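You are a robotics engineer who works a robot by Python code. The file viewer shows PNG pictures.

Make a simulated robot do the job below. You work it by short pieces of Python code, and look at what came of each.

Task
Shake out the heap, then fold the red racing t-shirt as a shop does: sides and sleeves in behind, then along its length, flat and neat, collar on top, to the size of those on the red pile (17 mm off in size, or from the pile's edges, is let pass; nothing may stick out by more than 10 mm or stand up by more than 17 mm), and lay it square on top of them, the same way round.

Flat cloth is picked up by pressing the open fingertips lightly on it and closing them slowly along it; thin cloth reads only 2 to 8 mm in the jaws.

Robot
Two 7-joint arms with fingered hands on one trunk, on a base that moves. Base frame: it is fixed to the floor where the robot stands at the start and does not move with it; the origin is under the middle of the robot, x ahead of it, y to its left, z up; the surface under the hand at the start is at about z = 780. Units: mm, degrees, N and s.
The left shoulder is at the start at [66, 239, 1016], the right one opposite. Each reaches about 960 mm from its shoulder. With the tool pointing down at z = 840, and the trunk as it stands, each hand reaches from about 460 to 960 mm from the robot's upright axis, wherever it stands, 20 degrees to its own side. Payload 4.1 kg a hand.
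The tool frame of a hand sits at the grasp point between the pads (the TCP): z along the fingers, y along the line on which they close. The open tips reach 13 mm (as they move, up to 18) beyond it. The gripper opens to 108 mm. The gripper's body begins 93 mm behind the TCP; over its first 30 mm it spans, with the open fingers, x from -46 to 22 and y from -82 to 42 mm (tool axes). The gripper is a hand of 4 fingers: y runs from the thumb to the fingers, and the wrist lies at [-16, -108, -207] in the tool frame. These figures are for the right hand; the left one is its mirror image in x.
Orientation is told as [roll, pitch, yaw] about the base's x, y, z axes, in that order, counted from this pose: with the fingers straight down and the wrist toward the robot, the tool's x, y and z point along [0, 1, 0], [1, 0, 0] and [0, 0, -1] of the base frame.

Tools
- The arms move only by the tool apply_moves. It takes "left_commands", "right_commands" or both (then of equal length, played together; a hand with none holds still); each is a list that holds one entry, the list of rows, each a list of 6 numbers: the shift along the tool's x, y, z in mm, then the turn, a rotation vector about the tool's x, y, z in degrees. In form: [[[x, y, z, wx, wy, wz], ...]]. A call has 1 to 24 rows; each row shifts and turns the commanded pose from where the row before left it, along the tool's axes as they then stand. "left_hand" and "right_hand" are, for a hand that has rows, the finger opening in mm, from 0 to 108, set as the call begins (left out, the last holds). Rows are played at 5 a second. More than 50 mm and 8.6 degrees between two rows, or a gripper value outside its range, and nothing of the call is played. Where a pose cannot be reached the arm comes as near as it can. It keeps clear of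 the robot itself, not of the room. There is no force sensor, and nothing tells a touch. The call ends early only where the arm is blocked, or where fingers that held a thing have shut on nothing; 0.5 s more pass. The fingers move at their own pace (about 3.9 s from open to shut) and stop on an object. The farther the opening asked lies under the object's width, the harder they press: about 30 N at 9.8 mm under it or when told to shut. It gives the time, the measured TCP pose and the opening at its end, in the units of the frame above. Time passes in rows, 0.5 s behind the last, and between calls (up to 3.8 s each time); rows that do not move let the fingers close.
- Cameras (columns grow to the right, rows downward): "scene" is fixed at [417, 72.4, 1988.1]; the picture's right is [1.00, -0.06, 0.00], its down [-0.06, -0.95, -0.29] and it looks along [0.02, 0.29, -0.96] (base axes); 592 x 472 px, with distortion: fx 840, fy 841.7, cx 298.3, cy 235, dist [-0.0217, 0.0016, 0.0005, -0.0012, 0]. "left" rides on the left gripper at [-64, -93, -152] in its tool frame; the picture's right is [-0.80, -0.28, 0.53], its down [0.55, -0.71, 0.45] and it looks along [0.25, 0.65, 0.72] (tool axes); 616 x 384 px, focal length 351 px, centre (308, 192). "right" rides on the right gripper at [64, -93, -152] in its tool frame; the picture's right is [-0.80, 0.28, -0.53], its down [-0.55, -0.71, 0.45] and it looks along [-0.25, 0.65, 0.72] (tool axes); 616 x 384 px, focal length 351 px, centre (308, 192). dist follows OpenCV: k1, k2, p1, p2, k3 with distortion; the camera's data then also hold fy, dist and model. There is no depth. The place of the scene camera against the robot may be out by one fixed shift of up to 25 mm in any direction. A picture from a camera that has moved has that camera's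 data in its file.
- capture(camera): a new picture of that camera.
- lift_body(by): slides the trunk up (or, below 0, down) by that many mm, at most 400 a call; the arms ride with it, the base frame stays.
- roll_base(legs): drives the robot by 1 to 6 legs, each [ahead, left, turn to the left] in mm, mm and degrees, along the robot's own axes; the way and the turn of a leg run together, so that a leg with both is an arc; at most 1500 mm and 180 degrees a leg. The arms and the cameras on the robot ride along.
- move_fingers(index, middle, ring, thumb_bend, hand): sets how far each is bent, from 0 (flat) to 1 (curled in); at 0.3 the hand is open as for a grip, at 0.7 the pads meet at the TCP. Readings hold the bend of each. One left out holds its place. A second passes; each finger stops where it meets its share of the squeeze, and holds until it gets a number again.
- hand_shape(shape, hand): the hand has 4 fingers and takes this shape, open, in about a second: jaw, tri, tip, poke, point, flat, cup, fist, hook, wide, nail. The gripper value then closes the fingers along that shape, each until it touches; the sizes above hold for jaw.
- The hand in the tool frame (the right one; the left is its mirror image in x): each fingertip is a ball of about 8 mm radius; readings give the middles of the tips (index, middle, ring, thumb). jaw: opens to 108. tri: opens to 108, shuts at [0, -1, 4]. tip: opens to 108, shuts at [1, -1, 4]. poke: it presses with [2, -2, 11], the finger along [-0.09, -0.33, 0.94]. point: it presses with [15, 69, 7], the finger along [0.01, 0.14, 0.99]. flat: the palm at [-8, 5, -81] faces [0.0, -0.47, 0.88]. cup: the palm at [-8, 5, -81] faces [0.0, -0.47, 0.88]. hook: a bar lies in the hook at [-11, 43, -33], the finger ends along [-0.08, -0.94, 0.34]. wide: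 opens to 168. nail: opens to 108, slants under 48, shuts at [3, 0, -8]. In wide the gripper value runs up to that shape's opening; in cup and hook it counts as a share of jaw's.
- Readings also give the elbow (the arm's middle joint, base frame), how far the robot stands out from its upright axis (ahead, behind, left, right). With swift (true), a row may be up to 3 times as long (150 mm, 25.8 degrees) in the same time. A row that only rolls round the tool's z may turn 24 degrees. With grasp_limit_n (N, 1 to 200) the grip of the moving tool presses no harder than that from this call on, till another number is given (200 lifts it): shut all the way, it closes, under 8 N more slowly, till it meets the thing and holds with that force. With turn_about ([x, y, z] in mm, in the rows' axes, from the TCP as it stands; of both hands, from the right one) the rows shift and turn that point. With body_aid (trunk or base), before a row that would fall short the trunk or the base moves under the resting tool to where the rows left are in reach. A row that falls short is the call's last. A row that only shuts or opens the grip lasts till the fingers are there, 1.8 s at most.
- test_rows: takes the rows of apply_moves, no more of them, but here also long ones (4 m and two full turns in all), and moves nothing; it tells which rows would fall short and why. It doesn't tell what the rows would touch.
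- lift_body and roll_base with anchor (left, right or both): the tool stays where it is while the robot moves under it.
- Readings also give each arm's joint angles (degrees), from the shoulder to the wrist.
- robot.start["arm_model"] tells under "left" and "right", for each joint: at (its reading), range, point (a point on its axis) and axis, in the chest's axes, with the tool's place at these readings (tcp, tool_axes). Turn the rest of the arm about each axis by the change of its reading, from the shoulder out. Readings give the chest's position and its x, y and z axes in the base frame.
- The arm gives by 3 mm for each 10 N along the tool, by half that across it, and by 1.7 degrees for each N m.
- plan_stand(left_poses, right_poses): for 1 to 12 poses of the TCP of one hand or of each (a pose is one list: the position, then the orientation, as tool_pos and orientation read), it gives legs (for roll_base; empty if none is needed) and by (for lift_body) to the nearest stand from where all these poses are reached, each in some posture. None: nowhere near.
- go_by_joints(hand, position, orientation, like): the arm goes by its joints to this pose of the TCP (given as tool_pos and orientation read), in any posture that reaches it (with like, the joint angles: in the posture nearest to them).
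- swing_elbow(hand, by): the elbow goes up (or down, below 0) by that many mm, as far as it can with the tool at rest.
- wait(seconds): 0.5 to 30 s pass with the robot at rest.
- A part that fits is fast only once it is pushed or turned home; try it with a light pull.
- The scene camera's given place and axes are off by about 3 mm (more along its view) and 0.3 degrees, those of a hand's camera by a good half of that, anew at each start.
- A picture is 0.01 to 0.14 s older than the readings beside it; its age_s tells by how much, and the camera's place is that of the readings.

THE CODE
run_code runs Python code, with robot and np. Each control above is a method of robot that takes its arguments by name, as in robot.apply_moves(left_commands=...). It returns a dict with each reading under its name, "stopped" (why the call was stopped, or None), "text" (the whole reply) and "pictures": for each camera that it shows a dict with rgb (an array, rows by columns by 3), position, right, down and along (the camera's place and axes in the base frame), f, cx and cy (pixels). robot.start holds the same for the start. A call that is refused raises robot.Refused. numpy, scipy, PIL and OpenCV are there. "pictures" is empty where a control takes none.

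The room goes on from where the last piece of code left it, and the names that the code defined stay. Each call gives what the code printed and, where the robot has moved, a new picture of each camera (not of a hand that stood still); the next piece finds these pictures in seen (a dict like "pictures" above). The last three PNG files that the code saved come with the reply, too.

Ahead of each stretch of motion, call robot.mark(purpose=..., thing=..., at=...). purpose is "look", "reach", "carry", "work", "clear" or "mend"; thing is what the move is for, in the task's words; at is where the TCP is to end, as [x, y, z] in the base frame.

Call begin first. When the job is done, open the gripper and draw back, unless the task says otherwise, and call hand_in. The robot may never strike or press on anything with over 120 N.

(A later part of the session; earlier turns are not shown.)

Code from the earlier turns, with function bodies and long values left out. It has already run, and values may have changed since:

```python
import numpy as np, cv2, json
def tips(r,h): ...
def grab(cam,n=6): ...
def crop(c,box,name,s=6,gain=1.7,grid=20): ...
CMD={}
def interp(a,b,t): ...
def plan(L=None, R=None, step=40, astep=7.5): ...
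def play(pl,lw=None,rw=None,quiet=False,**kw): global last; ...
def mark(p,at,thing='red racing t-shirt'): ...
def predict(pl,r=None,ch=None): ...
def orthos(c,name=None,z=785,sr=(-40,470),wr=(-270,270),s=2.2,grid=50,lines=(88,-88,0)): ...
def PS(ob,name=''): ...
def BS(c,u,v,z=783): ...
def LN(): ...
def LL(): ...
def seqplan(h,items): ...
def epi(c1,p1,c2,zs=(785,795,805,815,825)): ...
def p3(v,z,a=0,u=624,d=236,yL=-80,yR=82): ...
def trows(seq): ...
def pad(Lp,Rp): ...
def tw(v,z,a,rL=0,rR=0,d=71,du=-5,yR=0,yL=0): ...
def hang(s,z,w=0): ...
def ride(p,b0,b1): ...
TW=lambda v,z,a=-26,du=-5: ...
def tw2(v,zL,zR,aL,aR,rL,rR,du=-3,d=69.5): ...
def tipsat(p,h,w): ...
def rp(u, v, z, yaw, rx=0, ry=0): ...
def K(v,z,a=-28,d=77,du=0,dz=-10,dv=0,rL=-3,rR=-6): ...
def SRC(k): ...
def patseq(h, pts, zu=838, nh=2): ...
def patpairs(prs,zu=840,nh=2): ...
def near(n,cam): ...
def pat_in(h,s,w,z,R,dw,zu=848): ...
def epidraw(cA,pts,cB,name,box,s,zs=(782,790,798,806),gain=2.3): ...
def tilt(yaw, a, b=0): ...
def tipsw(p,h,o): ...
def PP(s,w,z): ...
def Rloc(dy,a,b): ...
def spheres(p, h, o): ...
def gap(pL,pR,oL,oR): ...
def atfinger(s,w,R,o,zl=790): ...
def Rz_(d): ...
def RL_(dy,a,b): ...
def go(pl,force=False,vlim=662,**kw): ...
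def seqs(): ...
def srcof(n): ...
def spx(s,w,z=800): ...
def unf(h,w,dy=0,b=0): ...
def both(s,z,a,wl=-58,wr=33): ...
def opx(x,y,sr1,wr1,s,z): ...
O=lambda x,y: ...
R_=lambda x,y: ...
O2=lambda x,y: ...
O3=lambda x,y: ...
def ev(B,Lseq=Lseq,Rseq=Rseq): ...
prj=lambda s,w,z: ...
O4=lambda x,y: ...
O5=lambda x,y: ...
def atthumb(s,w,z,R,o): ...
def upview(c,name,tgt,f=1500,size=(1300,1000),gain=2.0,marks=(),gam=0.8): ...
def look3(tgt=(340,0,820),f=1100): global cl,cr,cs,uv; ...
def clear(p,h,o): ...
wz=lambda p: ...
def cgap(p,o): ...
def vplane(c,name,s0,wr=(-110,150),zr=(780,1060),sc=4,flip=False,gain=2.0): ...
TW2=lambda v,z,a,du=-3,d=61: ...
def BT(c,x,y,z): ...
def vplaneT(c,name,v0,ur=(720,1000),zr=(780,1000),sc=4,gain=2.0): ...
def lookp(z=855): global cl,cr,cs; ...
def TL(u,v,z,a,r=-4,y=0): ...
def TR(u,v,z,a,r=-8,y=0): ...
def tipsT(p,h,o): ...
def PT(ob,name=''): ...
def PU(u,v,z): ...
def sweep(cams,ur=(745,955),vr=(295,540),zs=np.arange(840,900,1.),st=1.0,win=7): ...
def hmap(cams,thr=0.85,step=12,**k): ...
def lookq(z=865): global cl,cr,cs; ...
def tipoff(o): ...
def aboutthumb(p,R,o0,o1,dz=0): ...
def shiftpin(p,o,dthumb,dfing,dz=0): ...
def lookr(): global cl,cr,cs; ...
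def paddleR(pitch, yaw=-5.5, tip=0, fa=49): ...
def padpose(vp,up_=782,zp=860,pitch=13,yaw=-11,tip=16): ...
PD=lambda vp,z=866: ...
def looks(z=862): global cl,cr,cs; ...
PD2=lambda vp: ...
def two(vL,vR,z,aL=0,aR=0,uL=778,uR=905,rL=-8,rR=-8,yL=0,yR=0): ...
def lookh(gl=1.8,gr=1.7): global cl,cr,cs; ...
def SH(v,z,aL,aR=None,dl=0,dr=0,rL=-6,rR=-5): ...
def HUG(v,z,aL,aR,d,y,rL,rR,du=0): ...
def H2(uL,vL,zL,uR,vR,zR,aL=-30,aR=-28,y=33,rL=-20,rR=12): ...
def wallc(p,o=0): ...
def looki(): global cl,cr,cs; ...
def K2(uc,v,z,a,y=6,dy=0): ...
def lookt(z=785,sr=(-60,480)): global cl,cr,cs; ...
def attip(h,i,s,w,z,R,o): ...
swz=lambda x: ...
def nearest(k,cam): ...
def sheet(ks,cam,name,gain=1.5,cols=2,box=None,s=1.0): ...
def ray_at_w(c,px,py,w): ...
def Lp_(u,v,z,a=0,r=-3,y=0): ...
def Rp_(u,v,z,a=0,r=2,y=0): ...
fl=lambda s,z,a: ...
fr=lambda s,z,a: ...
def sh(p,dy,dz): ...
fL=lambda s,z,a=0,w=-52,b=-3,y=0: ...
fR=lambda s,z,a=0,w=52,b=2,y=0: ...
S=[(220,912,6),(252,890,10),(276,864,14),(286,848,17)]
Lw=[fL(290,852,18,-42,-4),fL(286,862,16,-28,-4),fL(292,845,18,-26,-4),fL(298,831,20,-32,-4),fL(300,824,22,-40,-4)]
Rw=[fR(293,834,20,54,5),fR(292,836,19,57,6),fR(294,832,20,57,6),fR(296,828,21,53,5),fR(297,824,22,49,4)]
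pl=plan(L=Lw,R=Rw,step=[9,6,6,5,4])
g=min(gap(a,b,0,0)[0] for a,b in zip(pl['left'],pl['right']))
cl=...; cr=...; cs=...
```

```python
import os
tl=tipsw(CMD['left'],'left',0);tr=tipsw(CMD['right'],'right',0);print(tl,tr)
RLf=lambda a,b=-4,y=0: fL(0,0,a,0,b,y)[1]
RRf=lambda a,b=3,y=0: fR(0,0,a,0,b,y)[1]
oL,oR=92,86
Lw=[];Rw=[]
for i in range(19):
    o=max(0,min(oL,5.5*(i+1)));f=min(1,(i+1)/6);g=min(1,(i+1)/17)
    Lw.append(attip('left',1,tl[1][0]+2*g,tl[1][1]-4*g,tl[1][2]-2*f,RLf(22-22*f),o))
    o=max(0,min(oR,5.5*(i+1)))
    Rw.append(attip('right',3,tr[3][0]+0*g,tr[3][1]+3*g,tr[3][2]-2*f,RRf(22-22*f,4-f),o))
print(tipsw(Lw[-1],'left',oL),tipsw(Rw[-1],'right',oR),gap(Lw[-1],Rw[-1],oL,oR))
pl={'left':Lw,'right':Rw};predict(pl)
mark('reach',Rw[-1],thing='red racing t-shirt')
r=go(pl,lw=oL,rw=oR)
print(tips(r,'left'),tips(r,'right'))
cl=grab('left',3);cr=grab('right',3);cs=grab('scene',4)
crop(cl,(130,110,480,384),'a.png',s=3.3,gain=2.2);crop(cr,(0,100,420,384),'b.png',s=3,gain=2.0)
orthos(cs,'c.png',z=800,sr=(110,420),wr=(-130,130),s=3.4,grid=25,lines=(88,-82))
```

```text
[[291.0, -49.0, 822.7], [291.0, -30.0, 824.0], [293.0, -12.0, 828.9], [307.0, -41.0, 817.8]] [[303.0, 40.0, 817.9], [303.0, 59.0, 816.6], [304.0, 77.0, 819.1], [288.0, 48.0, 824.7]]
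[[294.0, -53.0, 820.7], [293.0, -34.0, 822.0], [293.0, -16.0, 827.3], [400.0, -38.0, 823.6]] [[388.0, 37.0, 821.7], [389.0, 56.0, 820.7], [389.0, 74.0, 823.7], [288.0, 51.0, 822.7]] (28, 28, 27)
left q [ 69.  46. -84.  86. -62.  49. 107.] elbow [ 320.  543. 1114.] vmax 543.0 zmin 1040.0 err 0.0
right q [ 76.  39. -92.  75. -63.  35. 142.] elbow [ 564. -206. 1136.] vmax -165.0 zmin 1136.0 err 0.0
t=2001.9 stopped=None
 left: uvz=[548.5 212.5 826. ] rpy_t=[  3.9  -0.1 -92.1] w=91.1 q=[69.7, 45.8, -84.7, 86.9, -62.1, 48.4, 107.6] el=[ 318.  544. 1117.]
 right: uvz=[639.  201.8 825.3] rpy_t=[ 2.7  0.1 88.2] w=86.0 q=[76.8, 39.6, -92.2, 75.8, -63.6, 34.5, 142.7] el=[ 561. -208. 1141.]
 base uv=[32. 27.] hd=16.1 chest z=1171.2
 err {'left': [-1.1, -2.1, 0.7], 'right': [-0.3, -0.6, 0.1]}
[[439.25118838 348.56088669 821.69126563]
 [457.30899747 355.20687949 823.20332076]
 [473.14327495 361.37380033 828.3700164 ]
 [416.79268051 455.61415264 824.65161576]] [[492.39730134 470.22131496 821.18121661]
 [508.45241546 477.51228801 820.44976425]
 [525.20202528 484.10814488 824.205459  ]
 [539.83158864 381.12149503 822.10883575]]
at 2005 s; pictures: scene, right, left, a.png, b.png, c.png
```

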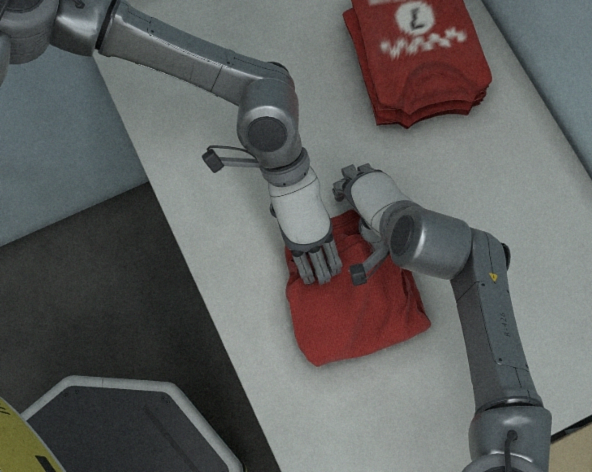

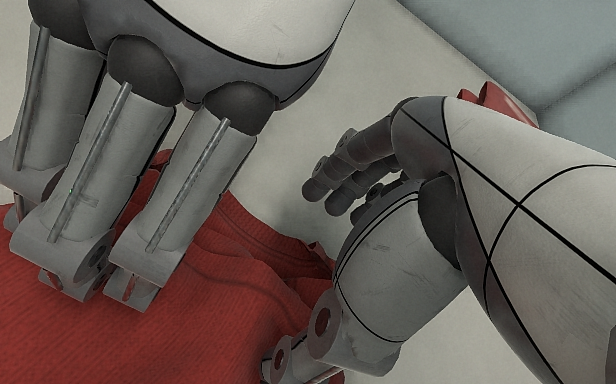

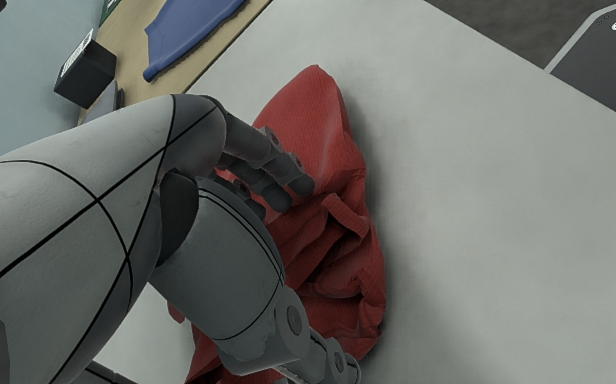

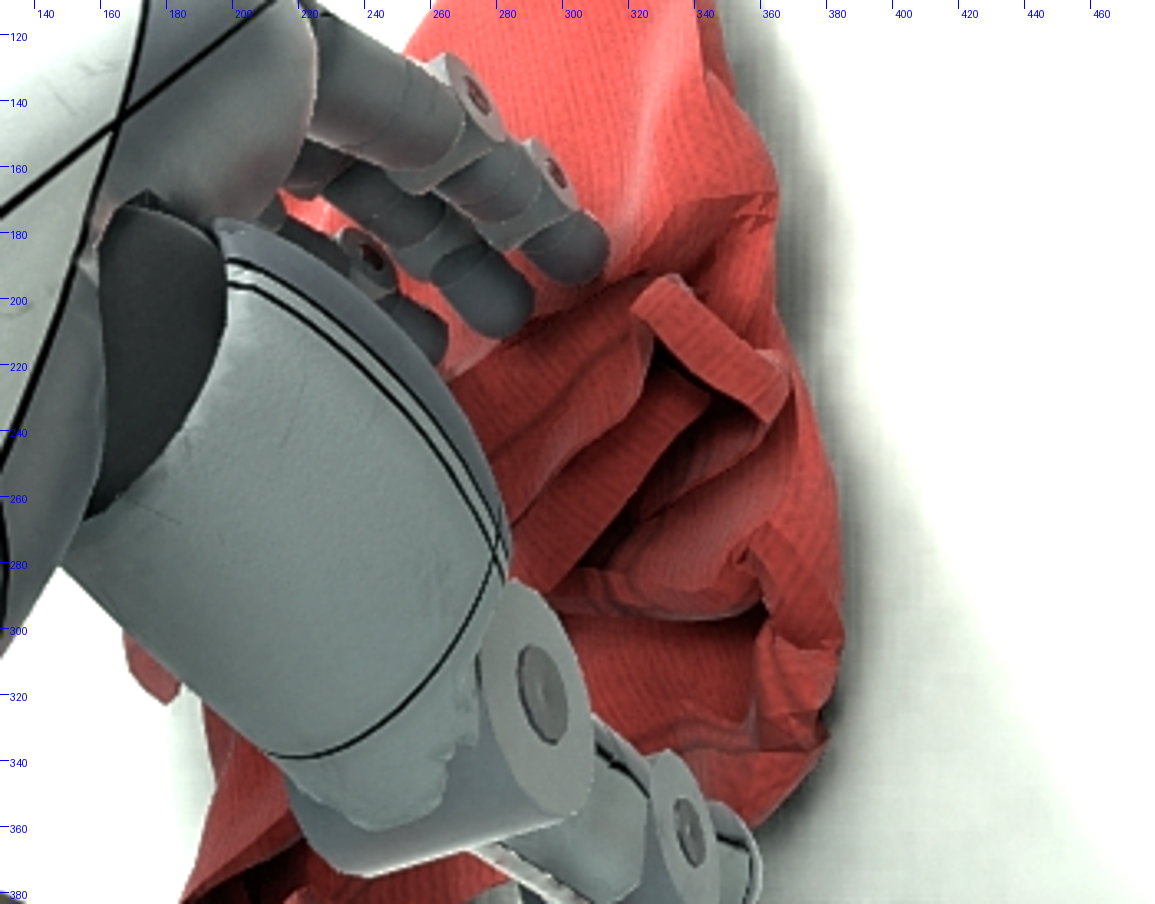

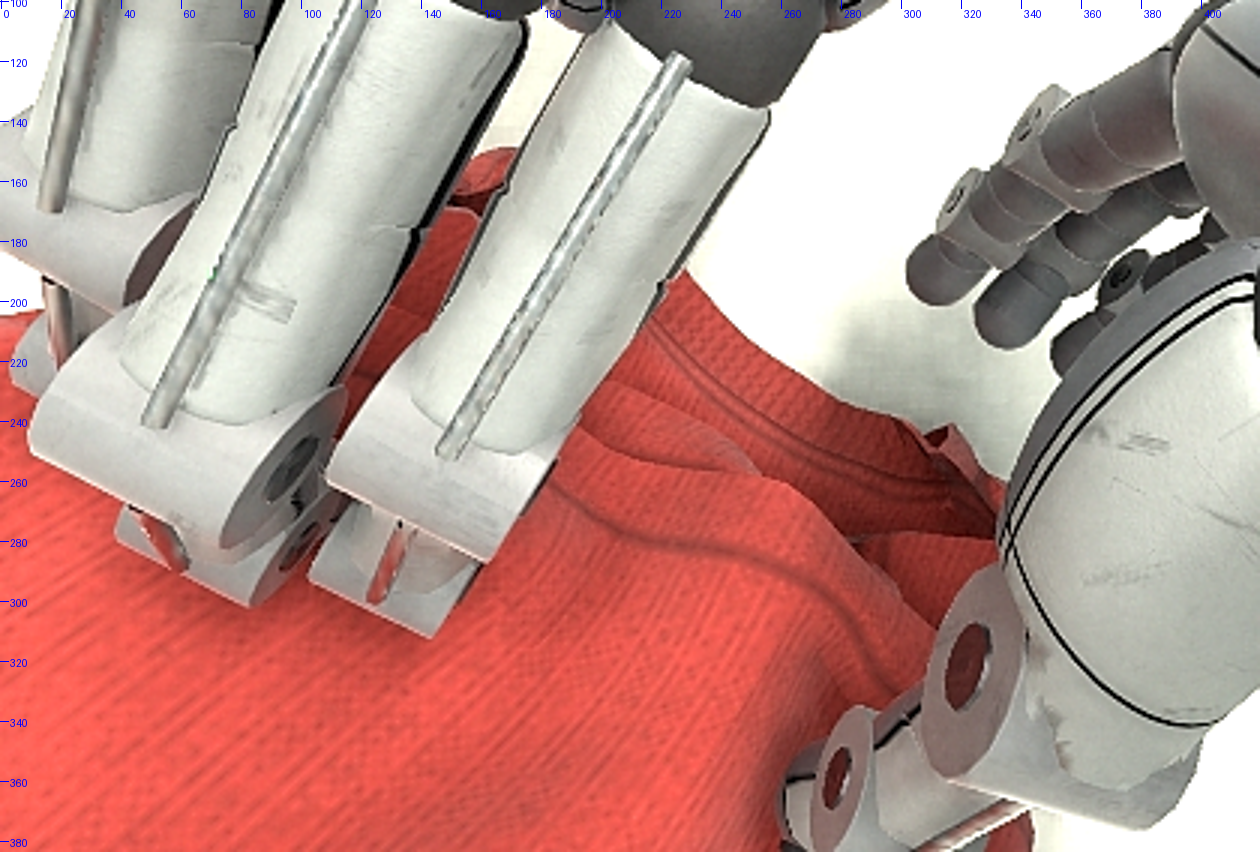

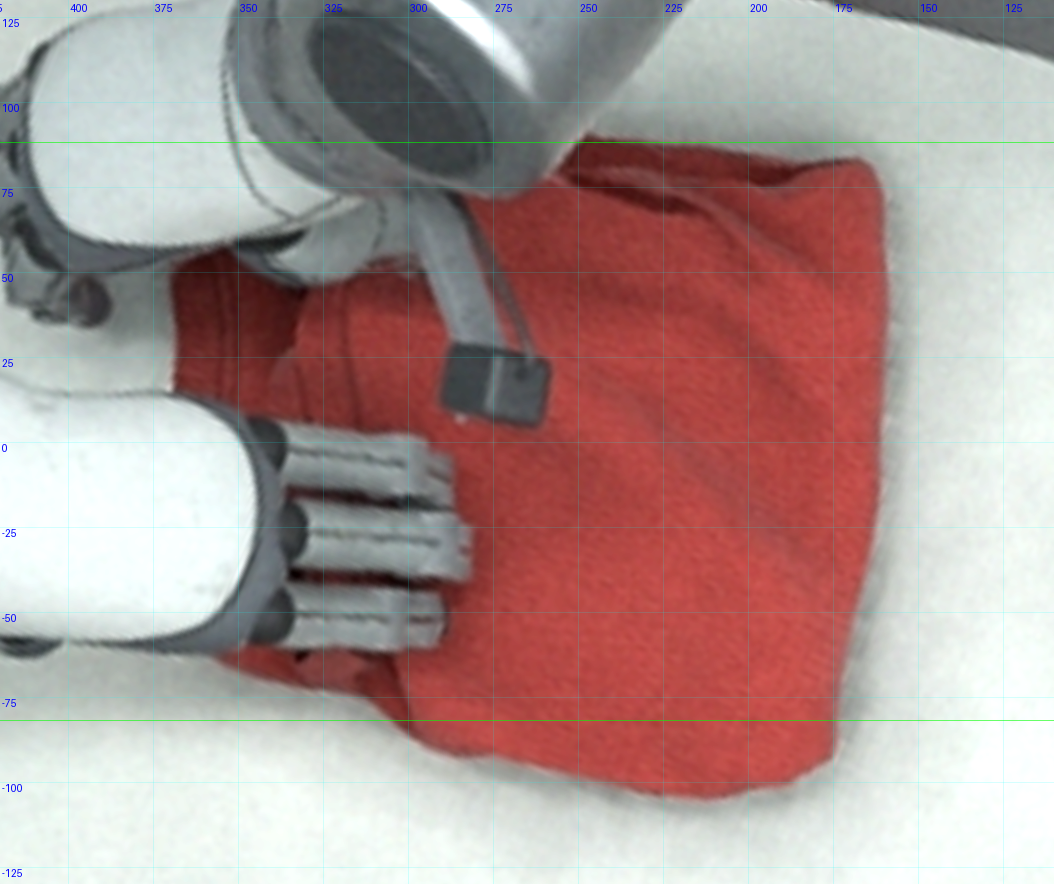

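```python
for n,c,p in [('front hem',cl,(287,266)),('front hem',cl,(305,248)),('front hem',cl,(322,232)),('back hem',cl,(297,288)),('back hem',cl,(320,260)),('back hem',cl,(345,228)),('sh',cl,(381,334)),('sh',cl,(360,358)),('sh',cl,(385,303)),
  ('front hem',cr,(260,259)),('front hem',cr,(286,281)),('front hem',cr,(310,310)),('collar',cr,(296,238)),('tip',cr,(315,242)),('sh',cr,(332,260))]:
    print(n,p,[np.round(BS(c,*p,z),0)[:2].tolist() for z in (785,795,805,815,822)])
PS([(cl,362,237),(cs,293,259)],'near hem corner')
PS([(cr,260,259),(cs,349,236)],'far front hem')
```

```text
front hem (287, 266) [[307.0, -3.0], [314.0, -9.0], [321.0, -16.0], [328.0, -22.0], [333.0, -26.0]]
front hem (305, 248) [[304.0, -22.0], [311.0, -27.0], [318.0, -32.0], [325.0, -37.0], [330.0, -41.0]]
front hem (322, 232) [[301.0, -38.0], [308.0, -43.0], [315.0, -47.0], [323.0, -51.0], [328.0, -54.0]]
back hem (297, 288) [[327.0, -6.0], [333.0, -12.0], [339.0, -18.0], [344.0, -24.0], [349.0, -28.0]]
back hem (320, 260) [[319.0, -29.0], [325.0, -34.0], [331.0, -39.0], [338.0, -44.0], [342.0, -47.0]]
back hem (345, 228) [[309.0, -55.0], [316.0, -58.0], [323.0, -62.0], [330.0, -65.0], [334.0, -68.0]]
sh (381, 334) [[379.0, -48.0], [382.0, -52.0], [385.0, -56.0], [388.0, -60.0], [391.0, -62.0]]
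sh (360, 358) [[385.0, -31.0], [387.0, -36.0], [390.0, -41.0], [393.0, -46.0], [395.0, -49.0]]
sh (385, 303) [[366.0, -58.0], [370.0, -61.0], [373.0, -64.0], [377.0, -68.0], [380.0, -70.0]]
front hem (260, 259) [[349.0, 32.0], [343.0, 30.0], [338.0, 28.0], [333.0, 26.0], [329.0, 24.0]]
front hem (286, 281) [[345.0, 54.0], [339.0, 50.0], [334.0, 47.0], [329.0, 43.0], [326.0, 41.0]]
front hem (310, 310) [[335.0, 75.0], [331.0, 71.0], [326.0, 66.0], [321.0, 62.0], [318.0, 59.0]]
collar (296, 238) [[376.0, 49.0], [370.0, 46.0], [363.0, 43.0], [356.0, 40.0], [351.0, 38.0]]
tip (315, 242) [[382.0, 64.0], [375.0, 60.0], [368.0, 56.0], [361.0, 52.0], [356.0, 49.0]]
sh (332, 260) [[376.0, 80.0], [369.0, 75.0], [363.0, 71.0], [356.0, 66.0], [351.0, 63.0]]
near hem corner [331.9 -64. ] [529.2 200.1 800.2] [[-4.3, 3.6], [-1.7, 1.3]]
far front hem [324.7  23.1] [616.  190.  829.9] [[1.6, 1.1], [-0.6, 0.2]]
at 2005 s; pictures: none, as the robot has not moved
```

```python
def cop(h,o,zi,zo=789.0,si=None,wi=None,amax=26):
    si={'left':297,'right':297}[h] if si is None else si
    wi={'left':-36,'right':52}[h] if wi is None else wi
    best=None
    for a in np.arange(-10,amax+.01,.1):
        p=attip(h,1 if h=='left' else 3,si,wi,zi,(RLf(a,-2) if h=='left' else RRf(a,2)),o)
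        t=np.array([[9,8+o*53/108,4],[-10,8+o*54/108,4],[1-8*o/108,-9-o*52/108,3-o/108]],float)
        if h=='left': t[:,0]*=-1
        zz=[(p[0]+p[1]@x)[2] for x in t];z=zz[2] if h=='left' else min(zz[:2])
        if best is None or abs(z-zo)<best[0]: best=(abs(z-zo),p,a)
    return best[1]
Lw=[cop('left',oL,815,812),cop('left',oL,804,796),cop('left',oL,798,790)];Rw=[cop('right',oR,815,812),cop('right',oR,804,796),cop('right',oR,798,790)]
print(tipsw(Lw[-1],'left',oL),tipsw(Rw[-1],'right',oR),gap(Lw[-1],Rw[-1],oL,oR),wz(Lw[-1]),wz(Rw[-1]))
r=go(plan(L=Lw,R=Rw,step=[6,5,3]))
for h in ('left','right'): print([swz(x) for x in tips(r,h)])
cl=grab('left',3);cr=grab('right',3);cs=grab('scene',4)
crop(cl,(130,60,480,384),'a.png',s=3.3,gain=2.2);crop(cr,(0,100,420,384),'b.png',s=3,gain=2.0)
orthos(cs,'c.png',z=800,sr=(110,420),wr=(-130,130),s=3.4,grid=25,lines=(88,-82))
```

```text
[[298.0, -55.0, 797.2], [297.0, -36.0, 798.0], [297.0, -18.0, 802.6], [404.0, -40.0, 789.9]] [[397.0, 38.0, 790.7], [398.0, 57.0, 790.0], [398.0, 75.0, 793.4], [297.0, 52.0, 798.0]] (25, 28, 27) 993 1011
t=2006.7 stopped=None
 left: uvz=[546.3 216.4 798. ] rpy_t=[  1.9  -5.5 -92.1] w=91.1 q=[63.6, 44.7, -82.0, 82.4, -57.0, 50.0, 99.2] el=[ 305.  544. 1081.]
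 right: uvz=[640.4 210.8 798.4] rpy_t=[ 1.9  3.4 88.1] w=86.0 q=[77.4, 35.6, -94.9, 71.5, -65.1, 34.8, 144.1] el=[ 561. -183. 1134.]
 base uv=[32. 27.] hd=16.1 chest z=1171.2
 err {'left': [-1.6, -2.2, 1.3], 'right': [-0.2, -0.5, 1.0]}
[[294.0, -56.0, 799.1], [295.0, -37.0, 799.9], [295.0, -20.0, 804.5], [402.0, -41.0, 791.3]]
[[396.0, 39.0, 791.3], [397.0, 56.0, 790.8], [398.0, 74.0, 794.7], [295.0, 52.0, 800.3]]
at 2007 s; pictures: scene, right, left, a.png, b.png, c.png
```

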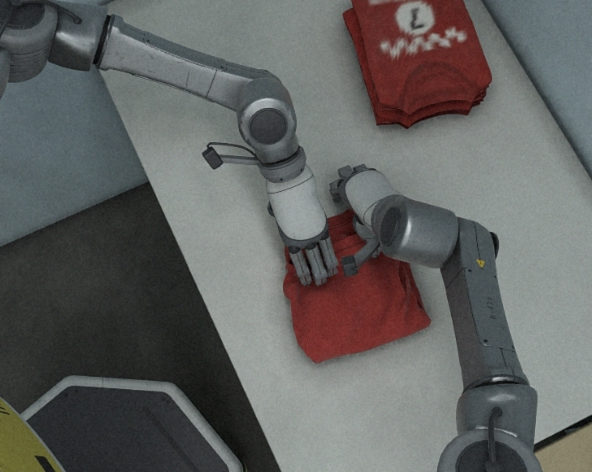

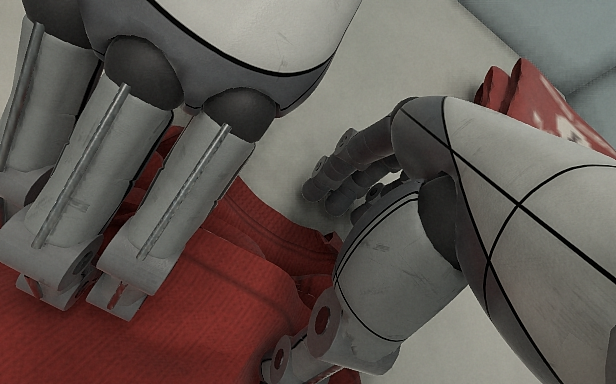

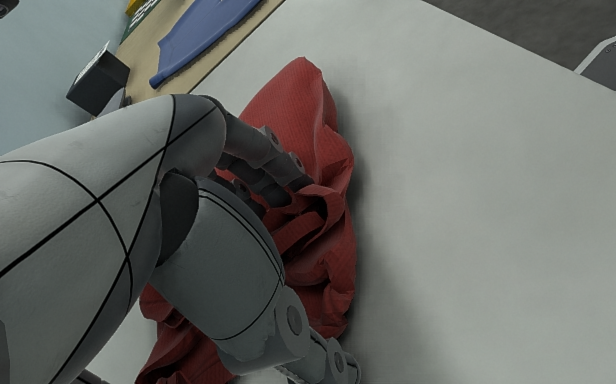

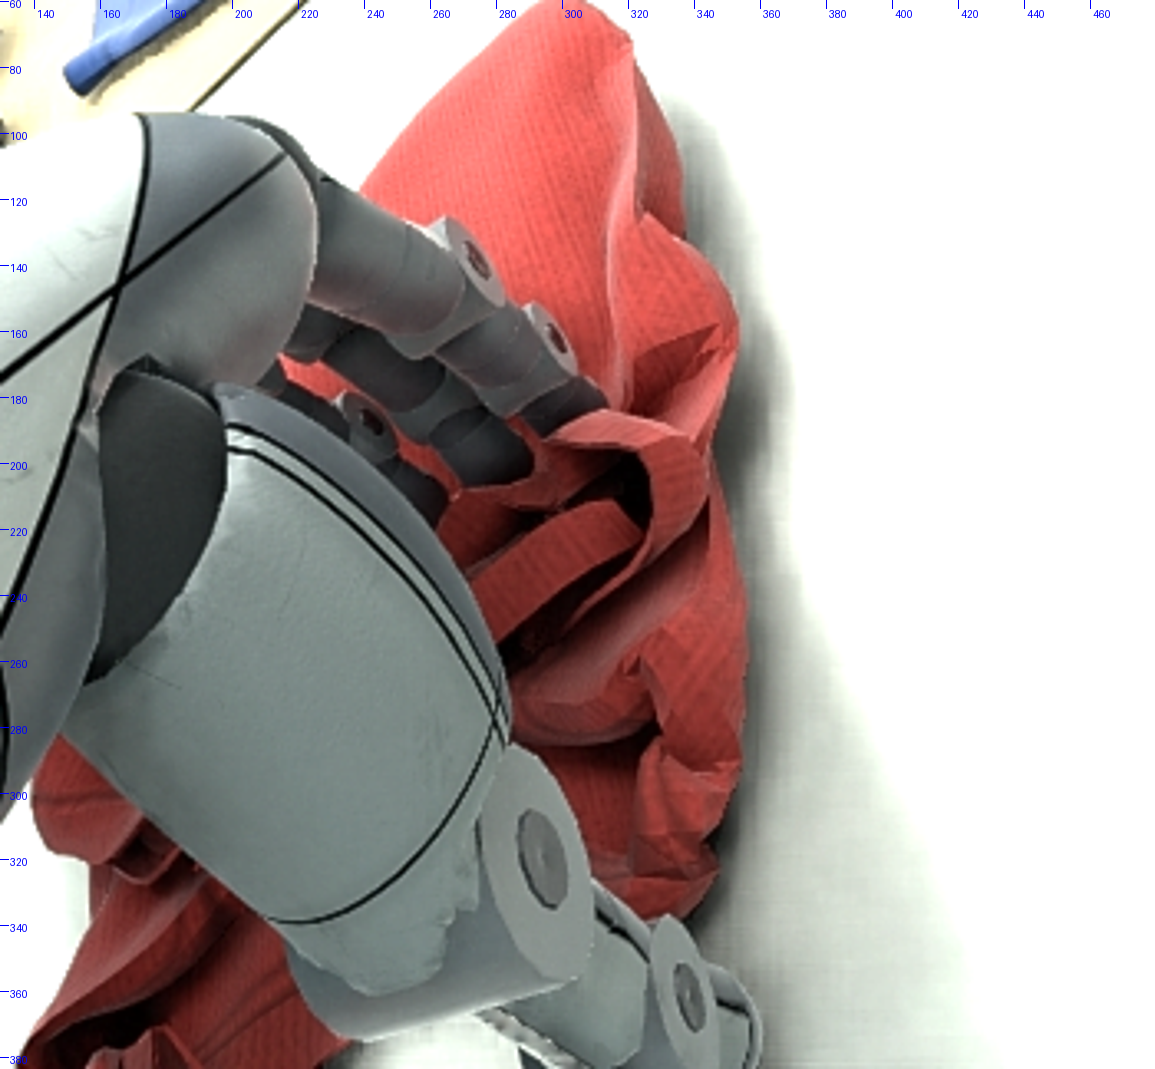

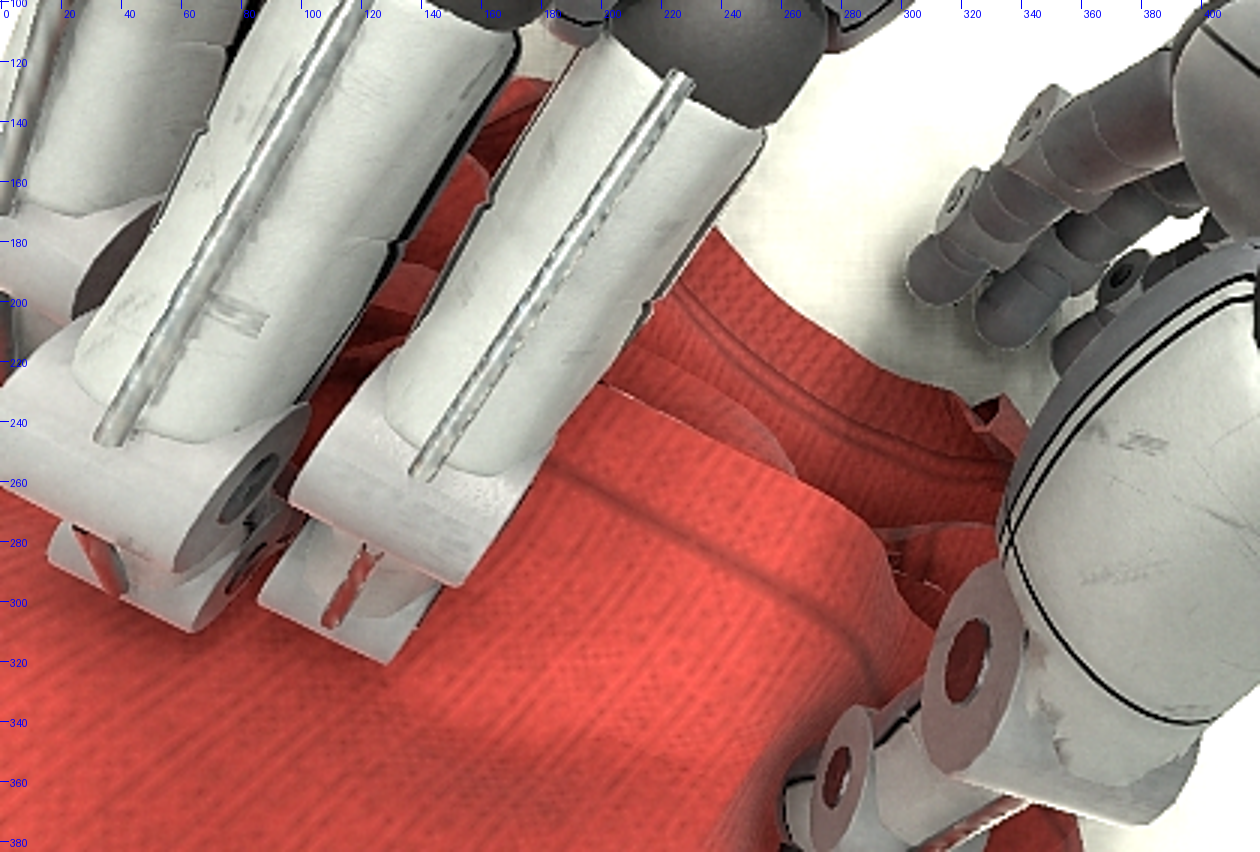

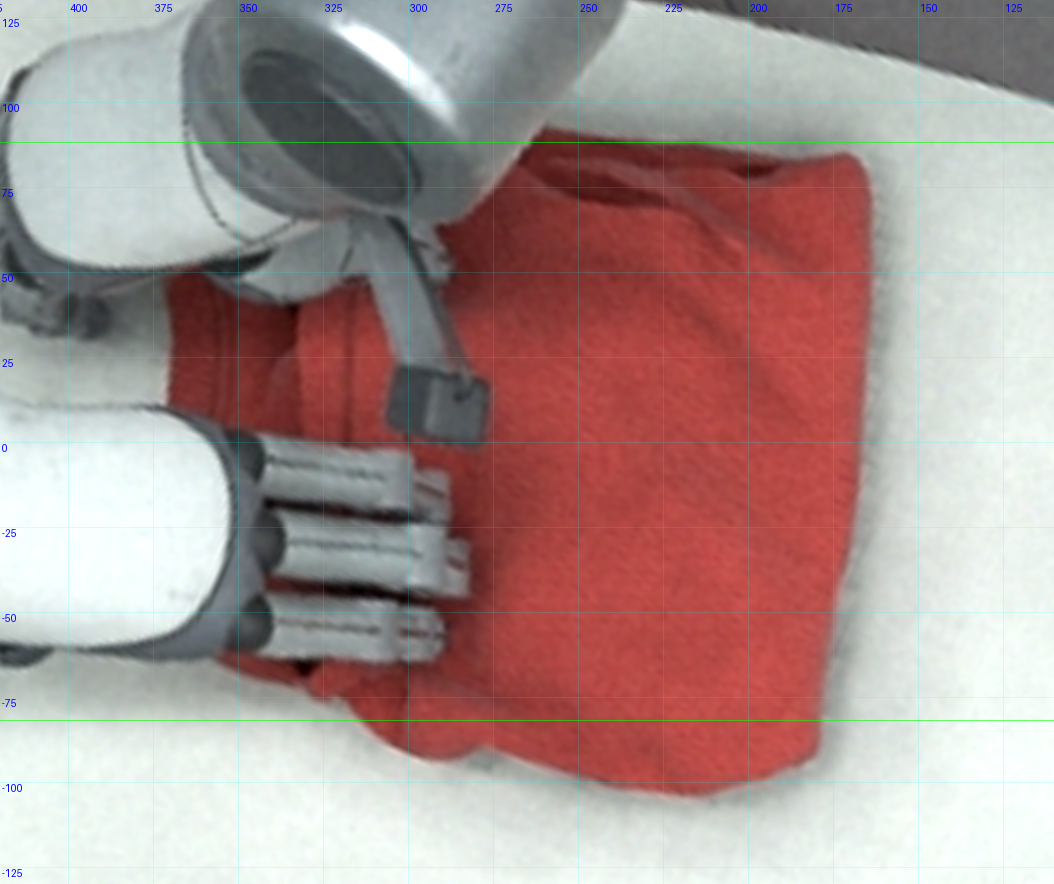

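```python
def sweep(o0L,o0R,o1L,o1R,zi=797,zo=787.2,extra=2,amax=26):
    n=int(np.ceil(max(o0L-o1L,o0R-o1R)/5.5))
    Lw=[cop('left',max(o1L,o0L-5.5*(i+1)),zi,zo,amax=amax) for i in range(n)];Rw=[cop('right',max(o1R,o0R-5.5*(i+1)),zi,zo,amax=amax) for i in range(n)]
    return {'left':Lw+[Lw[-1]]*extra,'right':Rw+[Rw[-1]]*extra}
pl=sweep(92,86,52,46,extra=0)
r=play(pl,lw=52,rw=46)
for h in ('left','right'): print([swz(x) for x in tips(r,h)])
cl=grab('left',3);cr=grab('right',3);cs=grab('scene',4)
crop(cl,(130,60,480,384),'a.png',s=3.3,gain=2.2);crop(cr,(0,100,420,384),'b.png',s=3,gain=2.0)
orthos(cs,'c.png',z=800,sr=(110,420),wr=(-130,130),s=3.4,grid=25,lines=(88,-82))
```

```text
t=2009.6 stopped=None
 left: uvz=[545.8 197.4 797.4] rpy_t=[  2.1  -9.5 -92.2] w=28.4 q=[61.4, 43.2, -80.2, 82.0, -54.8, 49.3, 96.9] el=[ 303.  540. 1064.]
 right: uvz=[642.8 192.4 797.5] rpy_t=[ 2.   7.3 88.1] w=20.5 q=[79.0, 36.2, -96.8, 71.7, -65.6, 37.5, 145.6] el=[ 562. -183. 1145.]
 base uv=[32. 27.] hd=16.1 chest z=1171.2
 err {'left': [-1.3, -1.2, 2.3], 'right': [-0.2, 0.1, 1.9]}
[[310.0, -55.0, 796.8], [307.0, -37.0, 796.7], [311.0, -19.0, 800.1], [350.0, -46.0, 791.4]]
[[340.0, 42.0, 792.5], [344.0, 59.0, 791.0], [339.0, 77.0, 794.3], [310.0, 50.0, 798.0]]
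at 2010 s; pictures: scene, right, left, a.png, b.png, c.png
```

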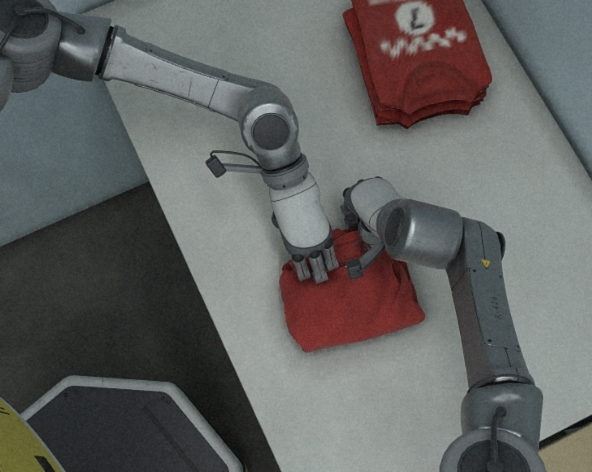

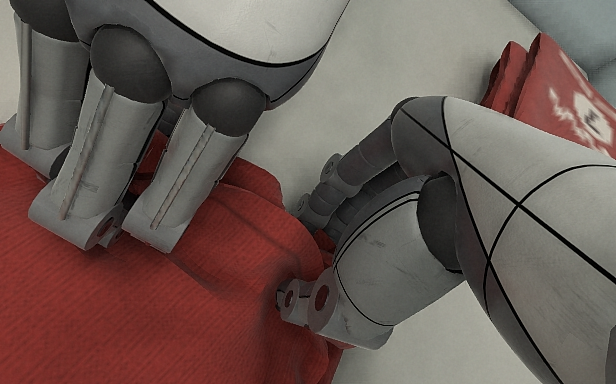

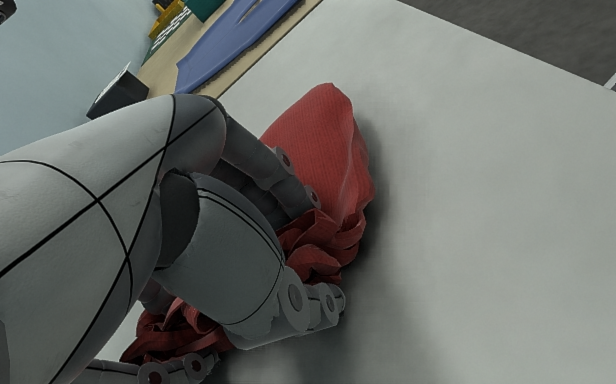

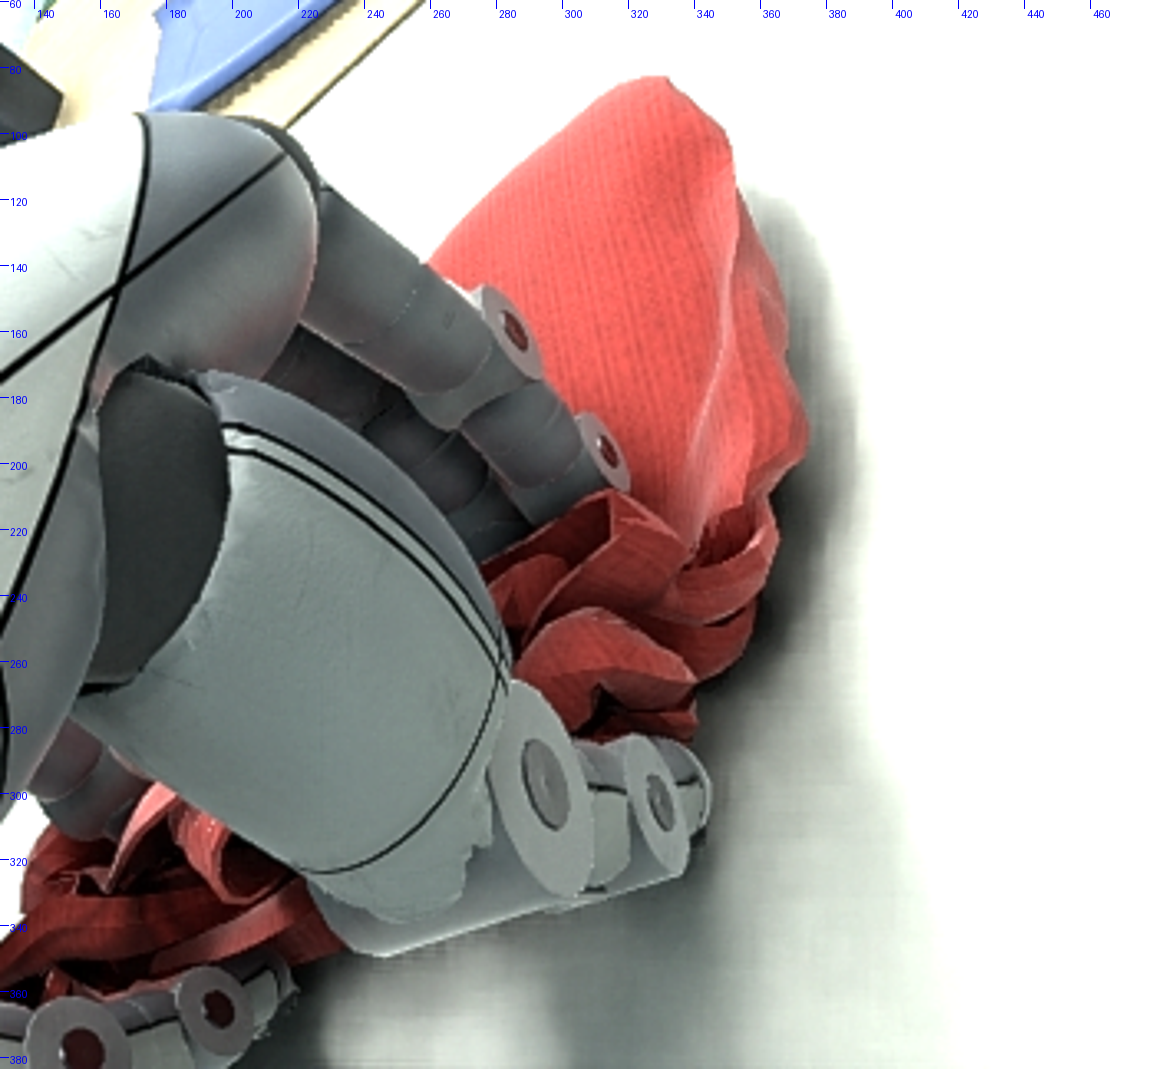

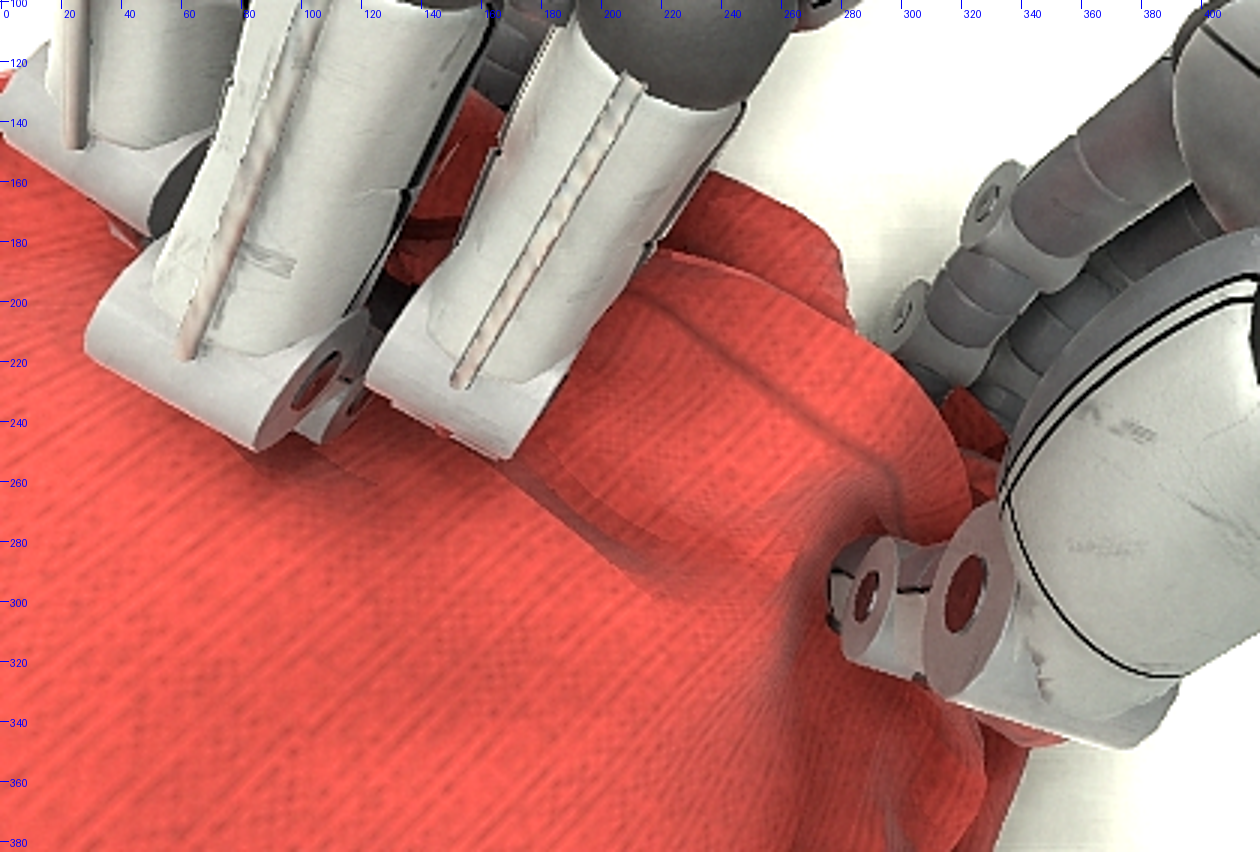

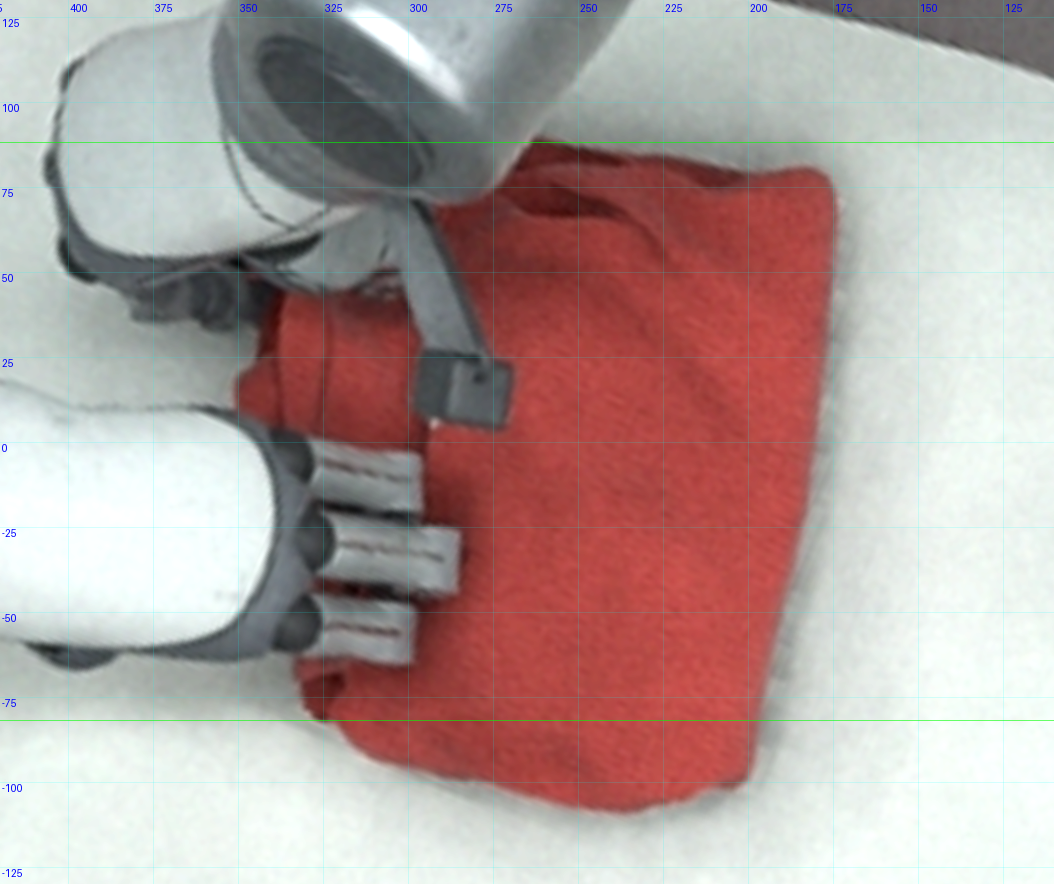

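```python
def copq(h,o,zi,zo=787.2): return cop(h,o,zi,zo,si={'left':308,'right':309}[h],wi={'left':-36,'right':51}[h],amax=20)
L1=copq('left',0,796);R1=copq('right',0,796)
print(tipsw(L1,'left',0),tipsw(R1,'right',0),wz(L1),wz(R1))
pl={'left':[interp(CMD['left'],L1,min(1,(j+1)/5)) for j in range(11)],'right':[interp(CMD['right'],R1,min(1,(j+1)/4)) for j in range(11)]}
r=play(pl,lw=0,rw=0)
for h in ('left','right'): print([swz(x) for x in tips(r,h)])
mark('carry',TW2(372,864,-35)[0])
r=go(plan(L=[fL(313,808,20,-46,-3),fL(303,834,17,-46,-4)],R=[fR(315,808,20,49,2),fR(305,834,17,49,3)],step=[5,9]))
cl=grab('left',3);cr=grab('right',3);cs=grab('scene',4)
crop(cl,(100,80,480,384),'a.png',s=3.2,gain=2.4);crop(cr,(0,100,420,384),'b.png',s=3,gain=2.0)
orthos(cs,'c.png',z=800,sr=(110,420),wr=(-130,130),s=3.4,grid=25,lines=(88,-82))
```

```text
[[308.0, -55.0, 795.4], [308.0, -36.0, 796.0], [310.0, -18.0, 800.4], [324.0, -47.0, 790.8]] [[324.0, 43.0, 789.5], [324.0, 62.0, 788.9], [325.0, 80.0, 792.0], [309.0, 51.0, 796.0]] 955 1028
t=2012.7 stopped=None
 left: uvz=[545.4 183.2 798.9] rpy_t=[  2.2 -20.  -92.6] w=7.2 q=[54.8, 41.4, -74.5, 79.2, -47.4, 51.9, 87.5] el=[ 287.  536. 1026.]
 right: uvz=[643.9 182.1 797.3] rpy_t=[ 1.8 20.  88.1] w=0.0 q=[84.9, 30.8, -102.6, 66.1, -66.6, 47.2, 151.1] el=[ 563. -137. 1169.]
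 base uv=[32. 27.] hd=16.1 chest z=1171.2
 err {'left': [-1.2, -1.4, 2.2], 'right': [-0.7, -0.1, 1.6]}
[[302.0, -60.0, 797.9], [301.0, -38.0, 799.2], [306.0, -20.0, 802.6], [325.0, -48.0, 793.4]]
[[322.0, 43.0, 790.6], [322.0, 65.0, 790.7], [317.0, 80.0, 795.5], [305.0, 52.0, 798.6]]
t=2014.7 stopped=None
 left: uvz=[544.9 168.7 834.7] rpy_t=[  4.2 -17.2 -92.6] w=5.0 q=[59.3, 43.5, -75.7, 85.6, -50.9, 47.7, 95.0] el=[ 296.  543. 1056.]
 right: uvz=[641.  168.5 835.3] rpy_t=[ 2.7 17.2 88.4] w=0.0 q=[86.5, 36.5, -100.6, 72.5, -65.6, 47.1, 151.3] el=[ 566. -169. 1192.]
 base uv=[32. 27.] hd=16.1 chest z=1171.2
 err {'left': [-1.3, -2.0, 0.7], 'right': [-0.2, -0.9, 1.3]}
at 2021 s; pictures: scene, right, left, a.png, b.png, c.png
```

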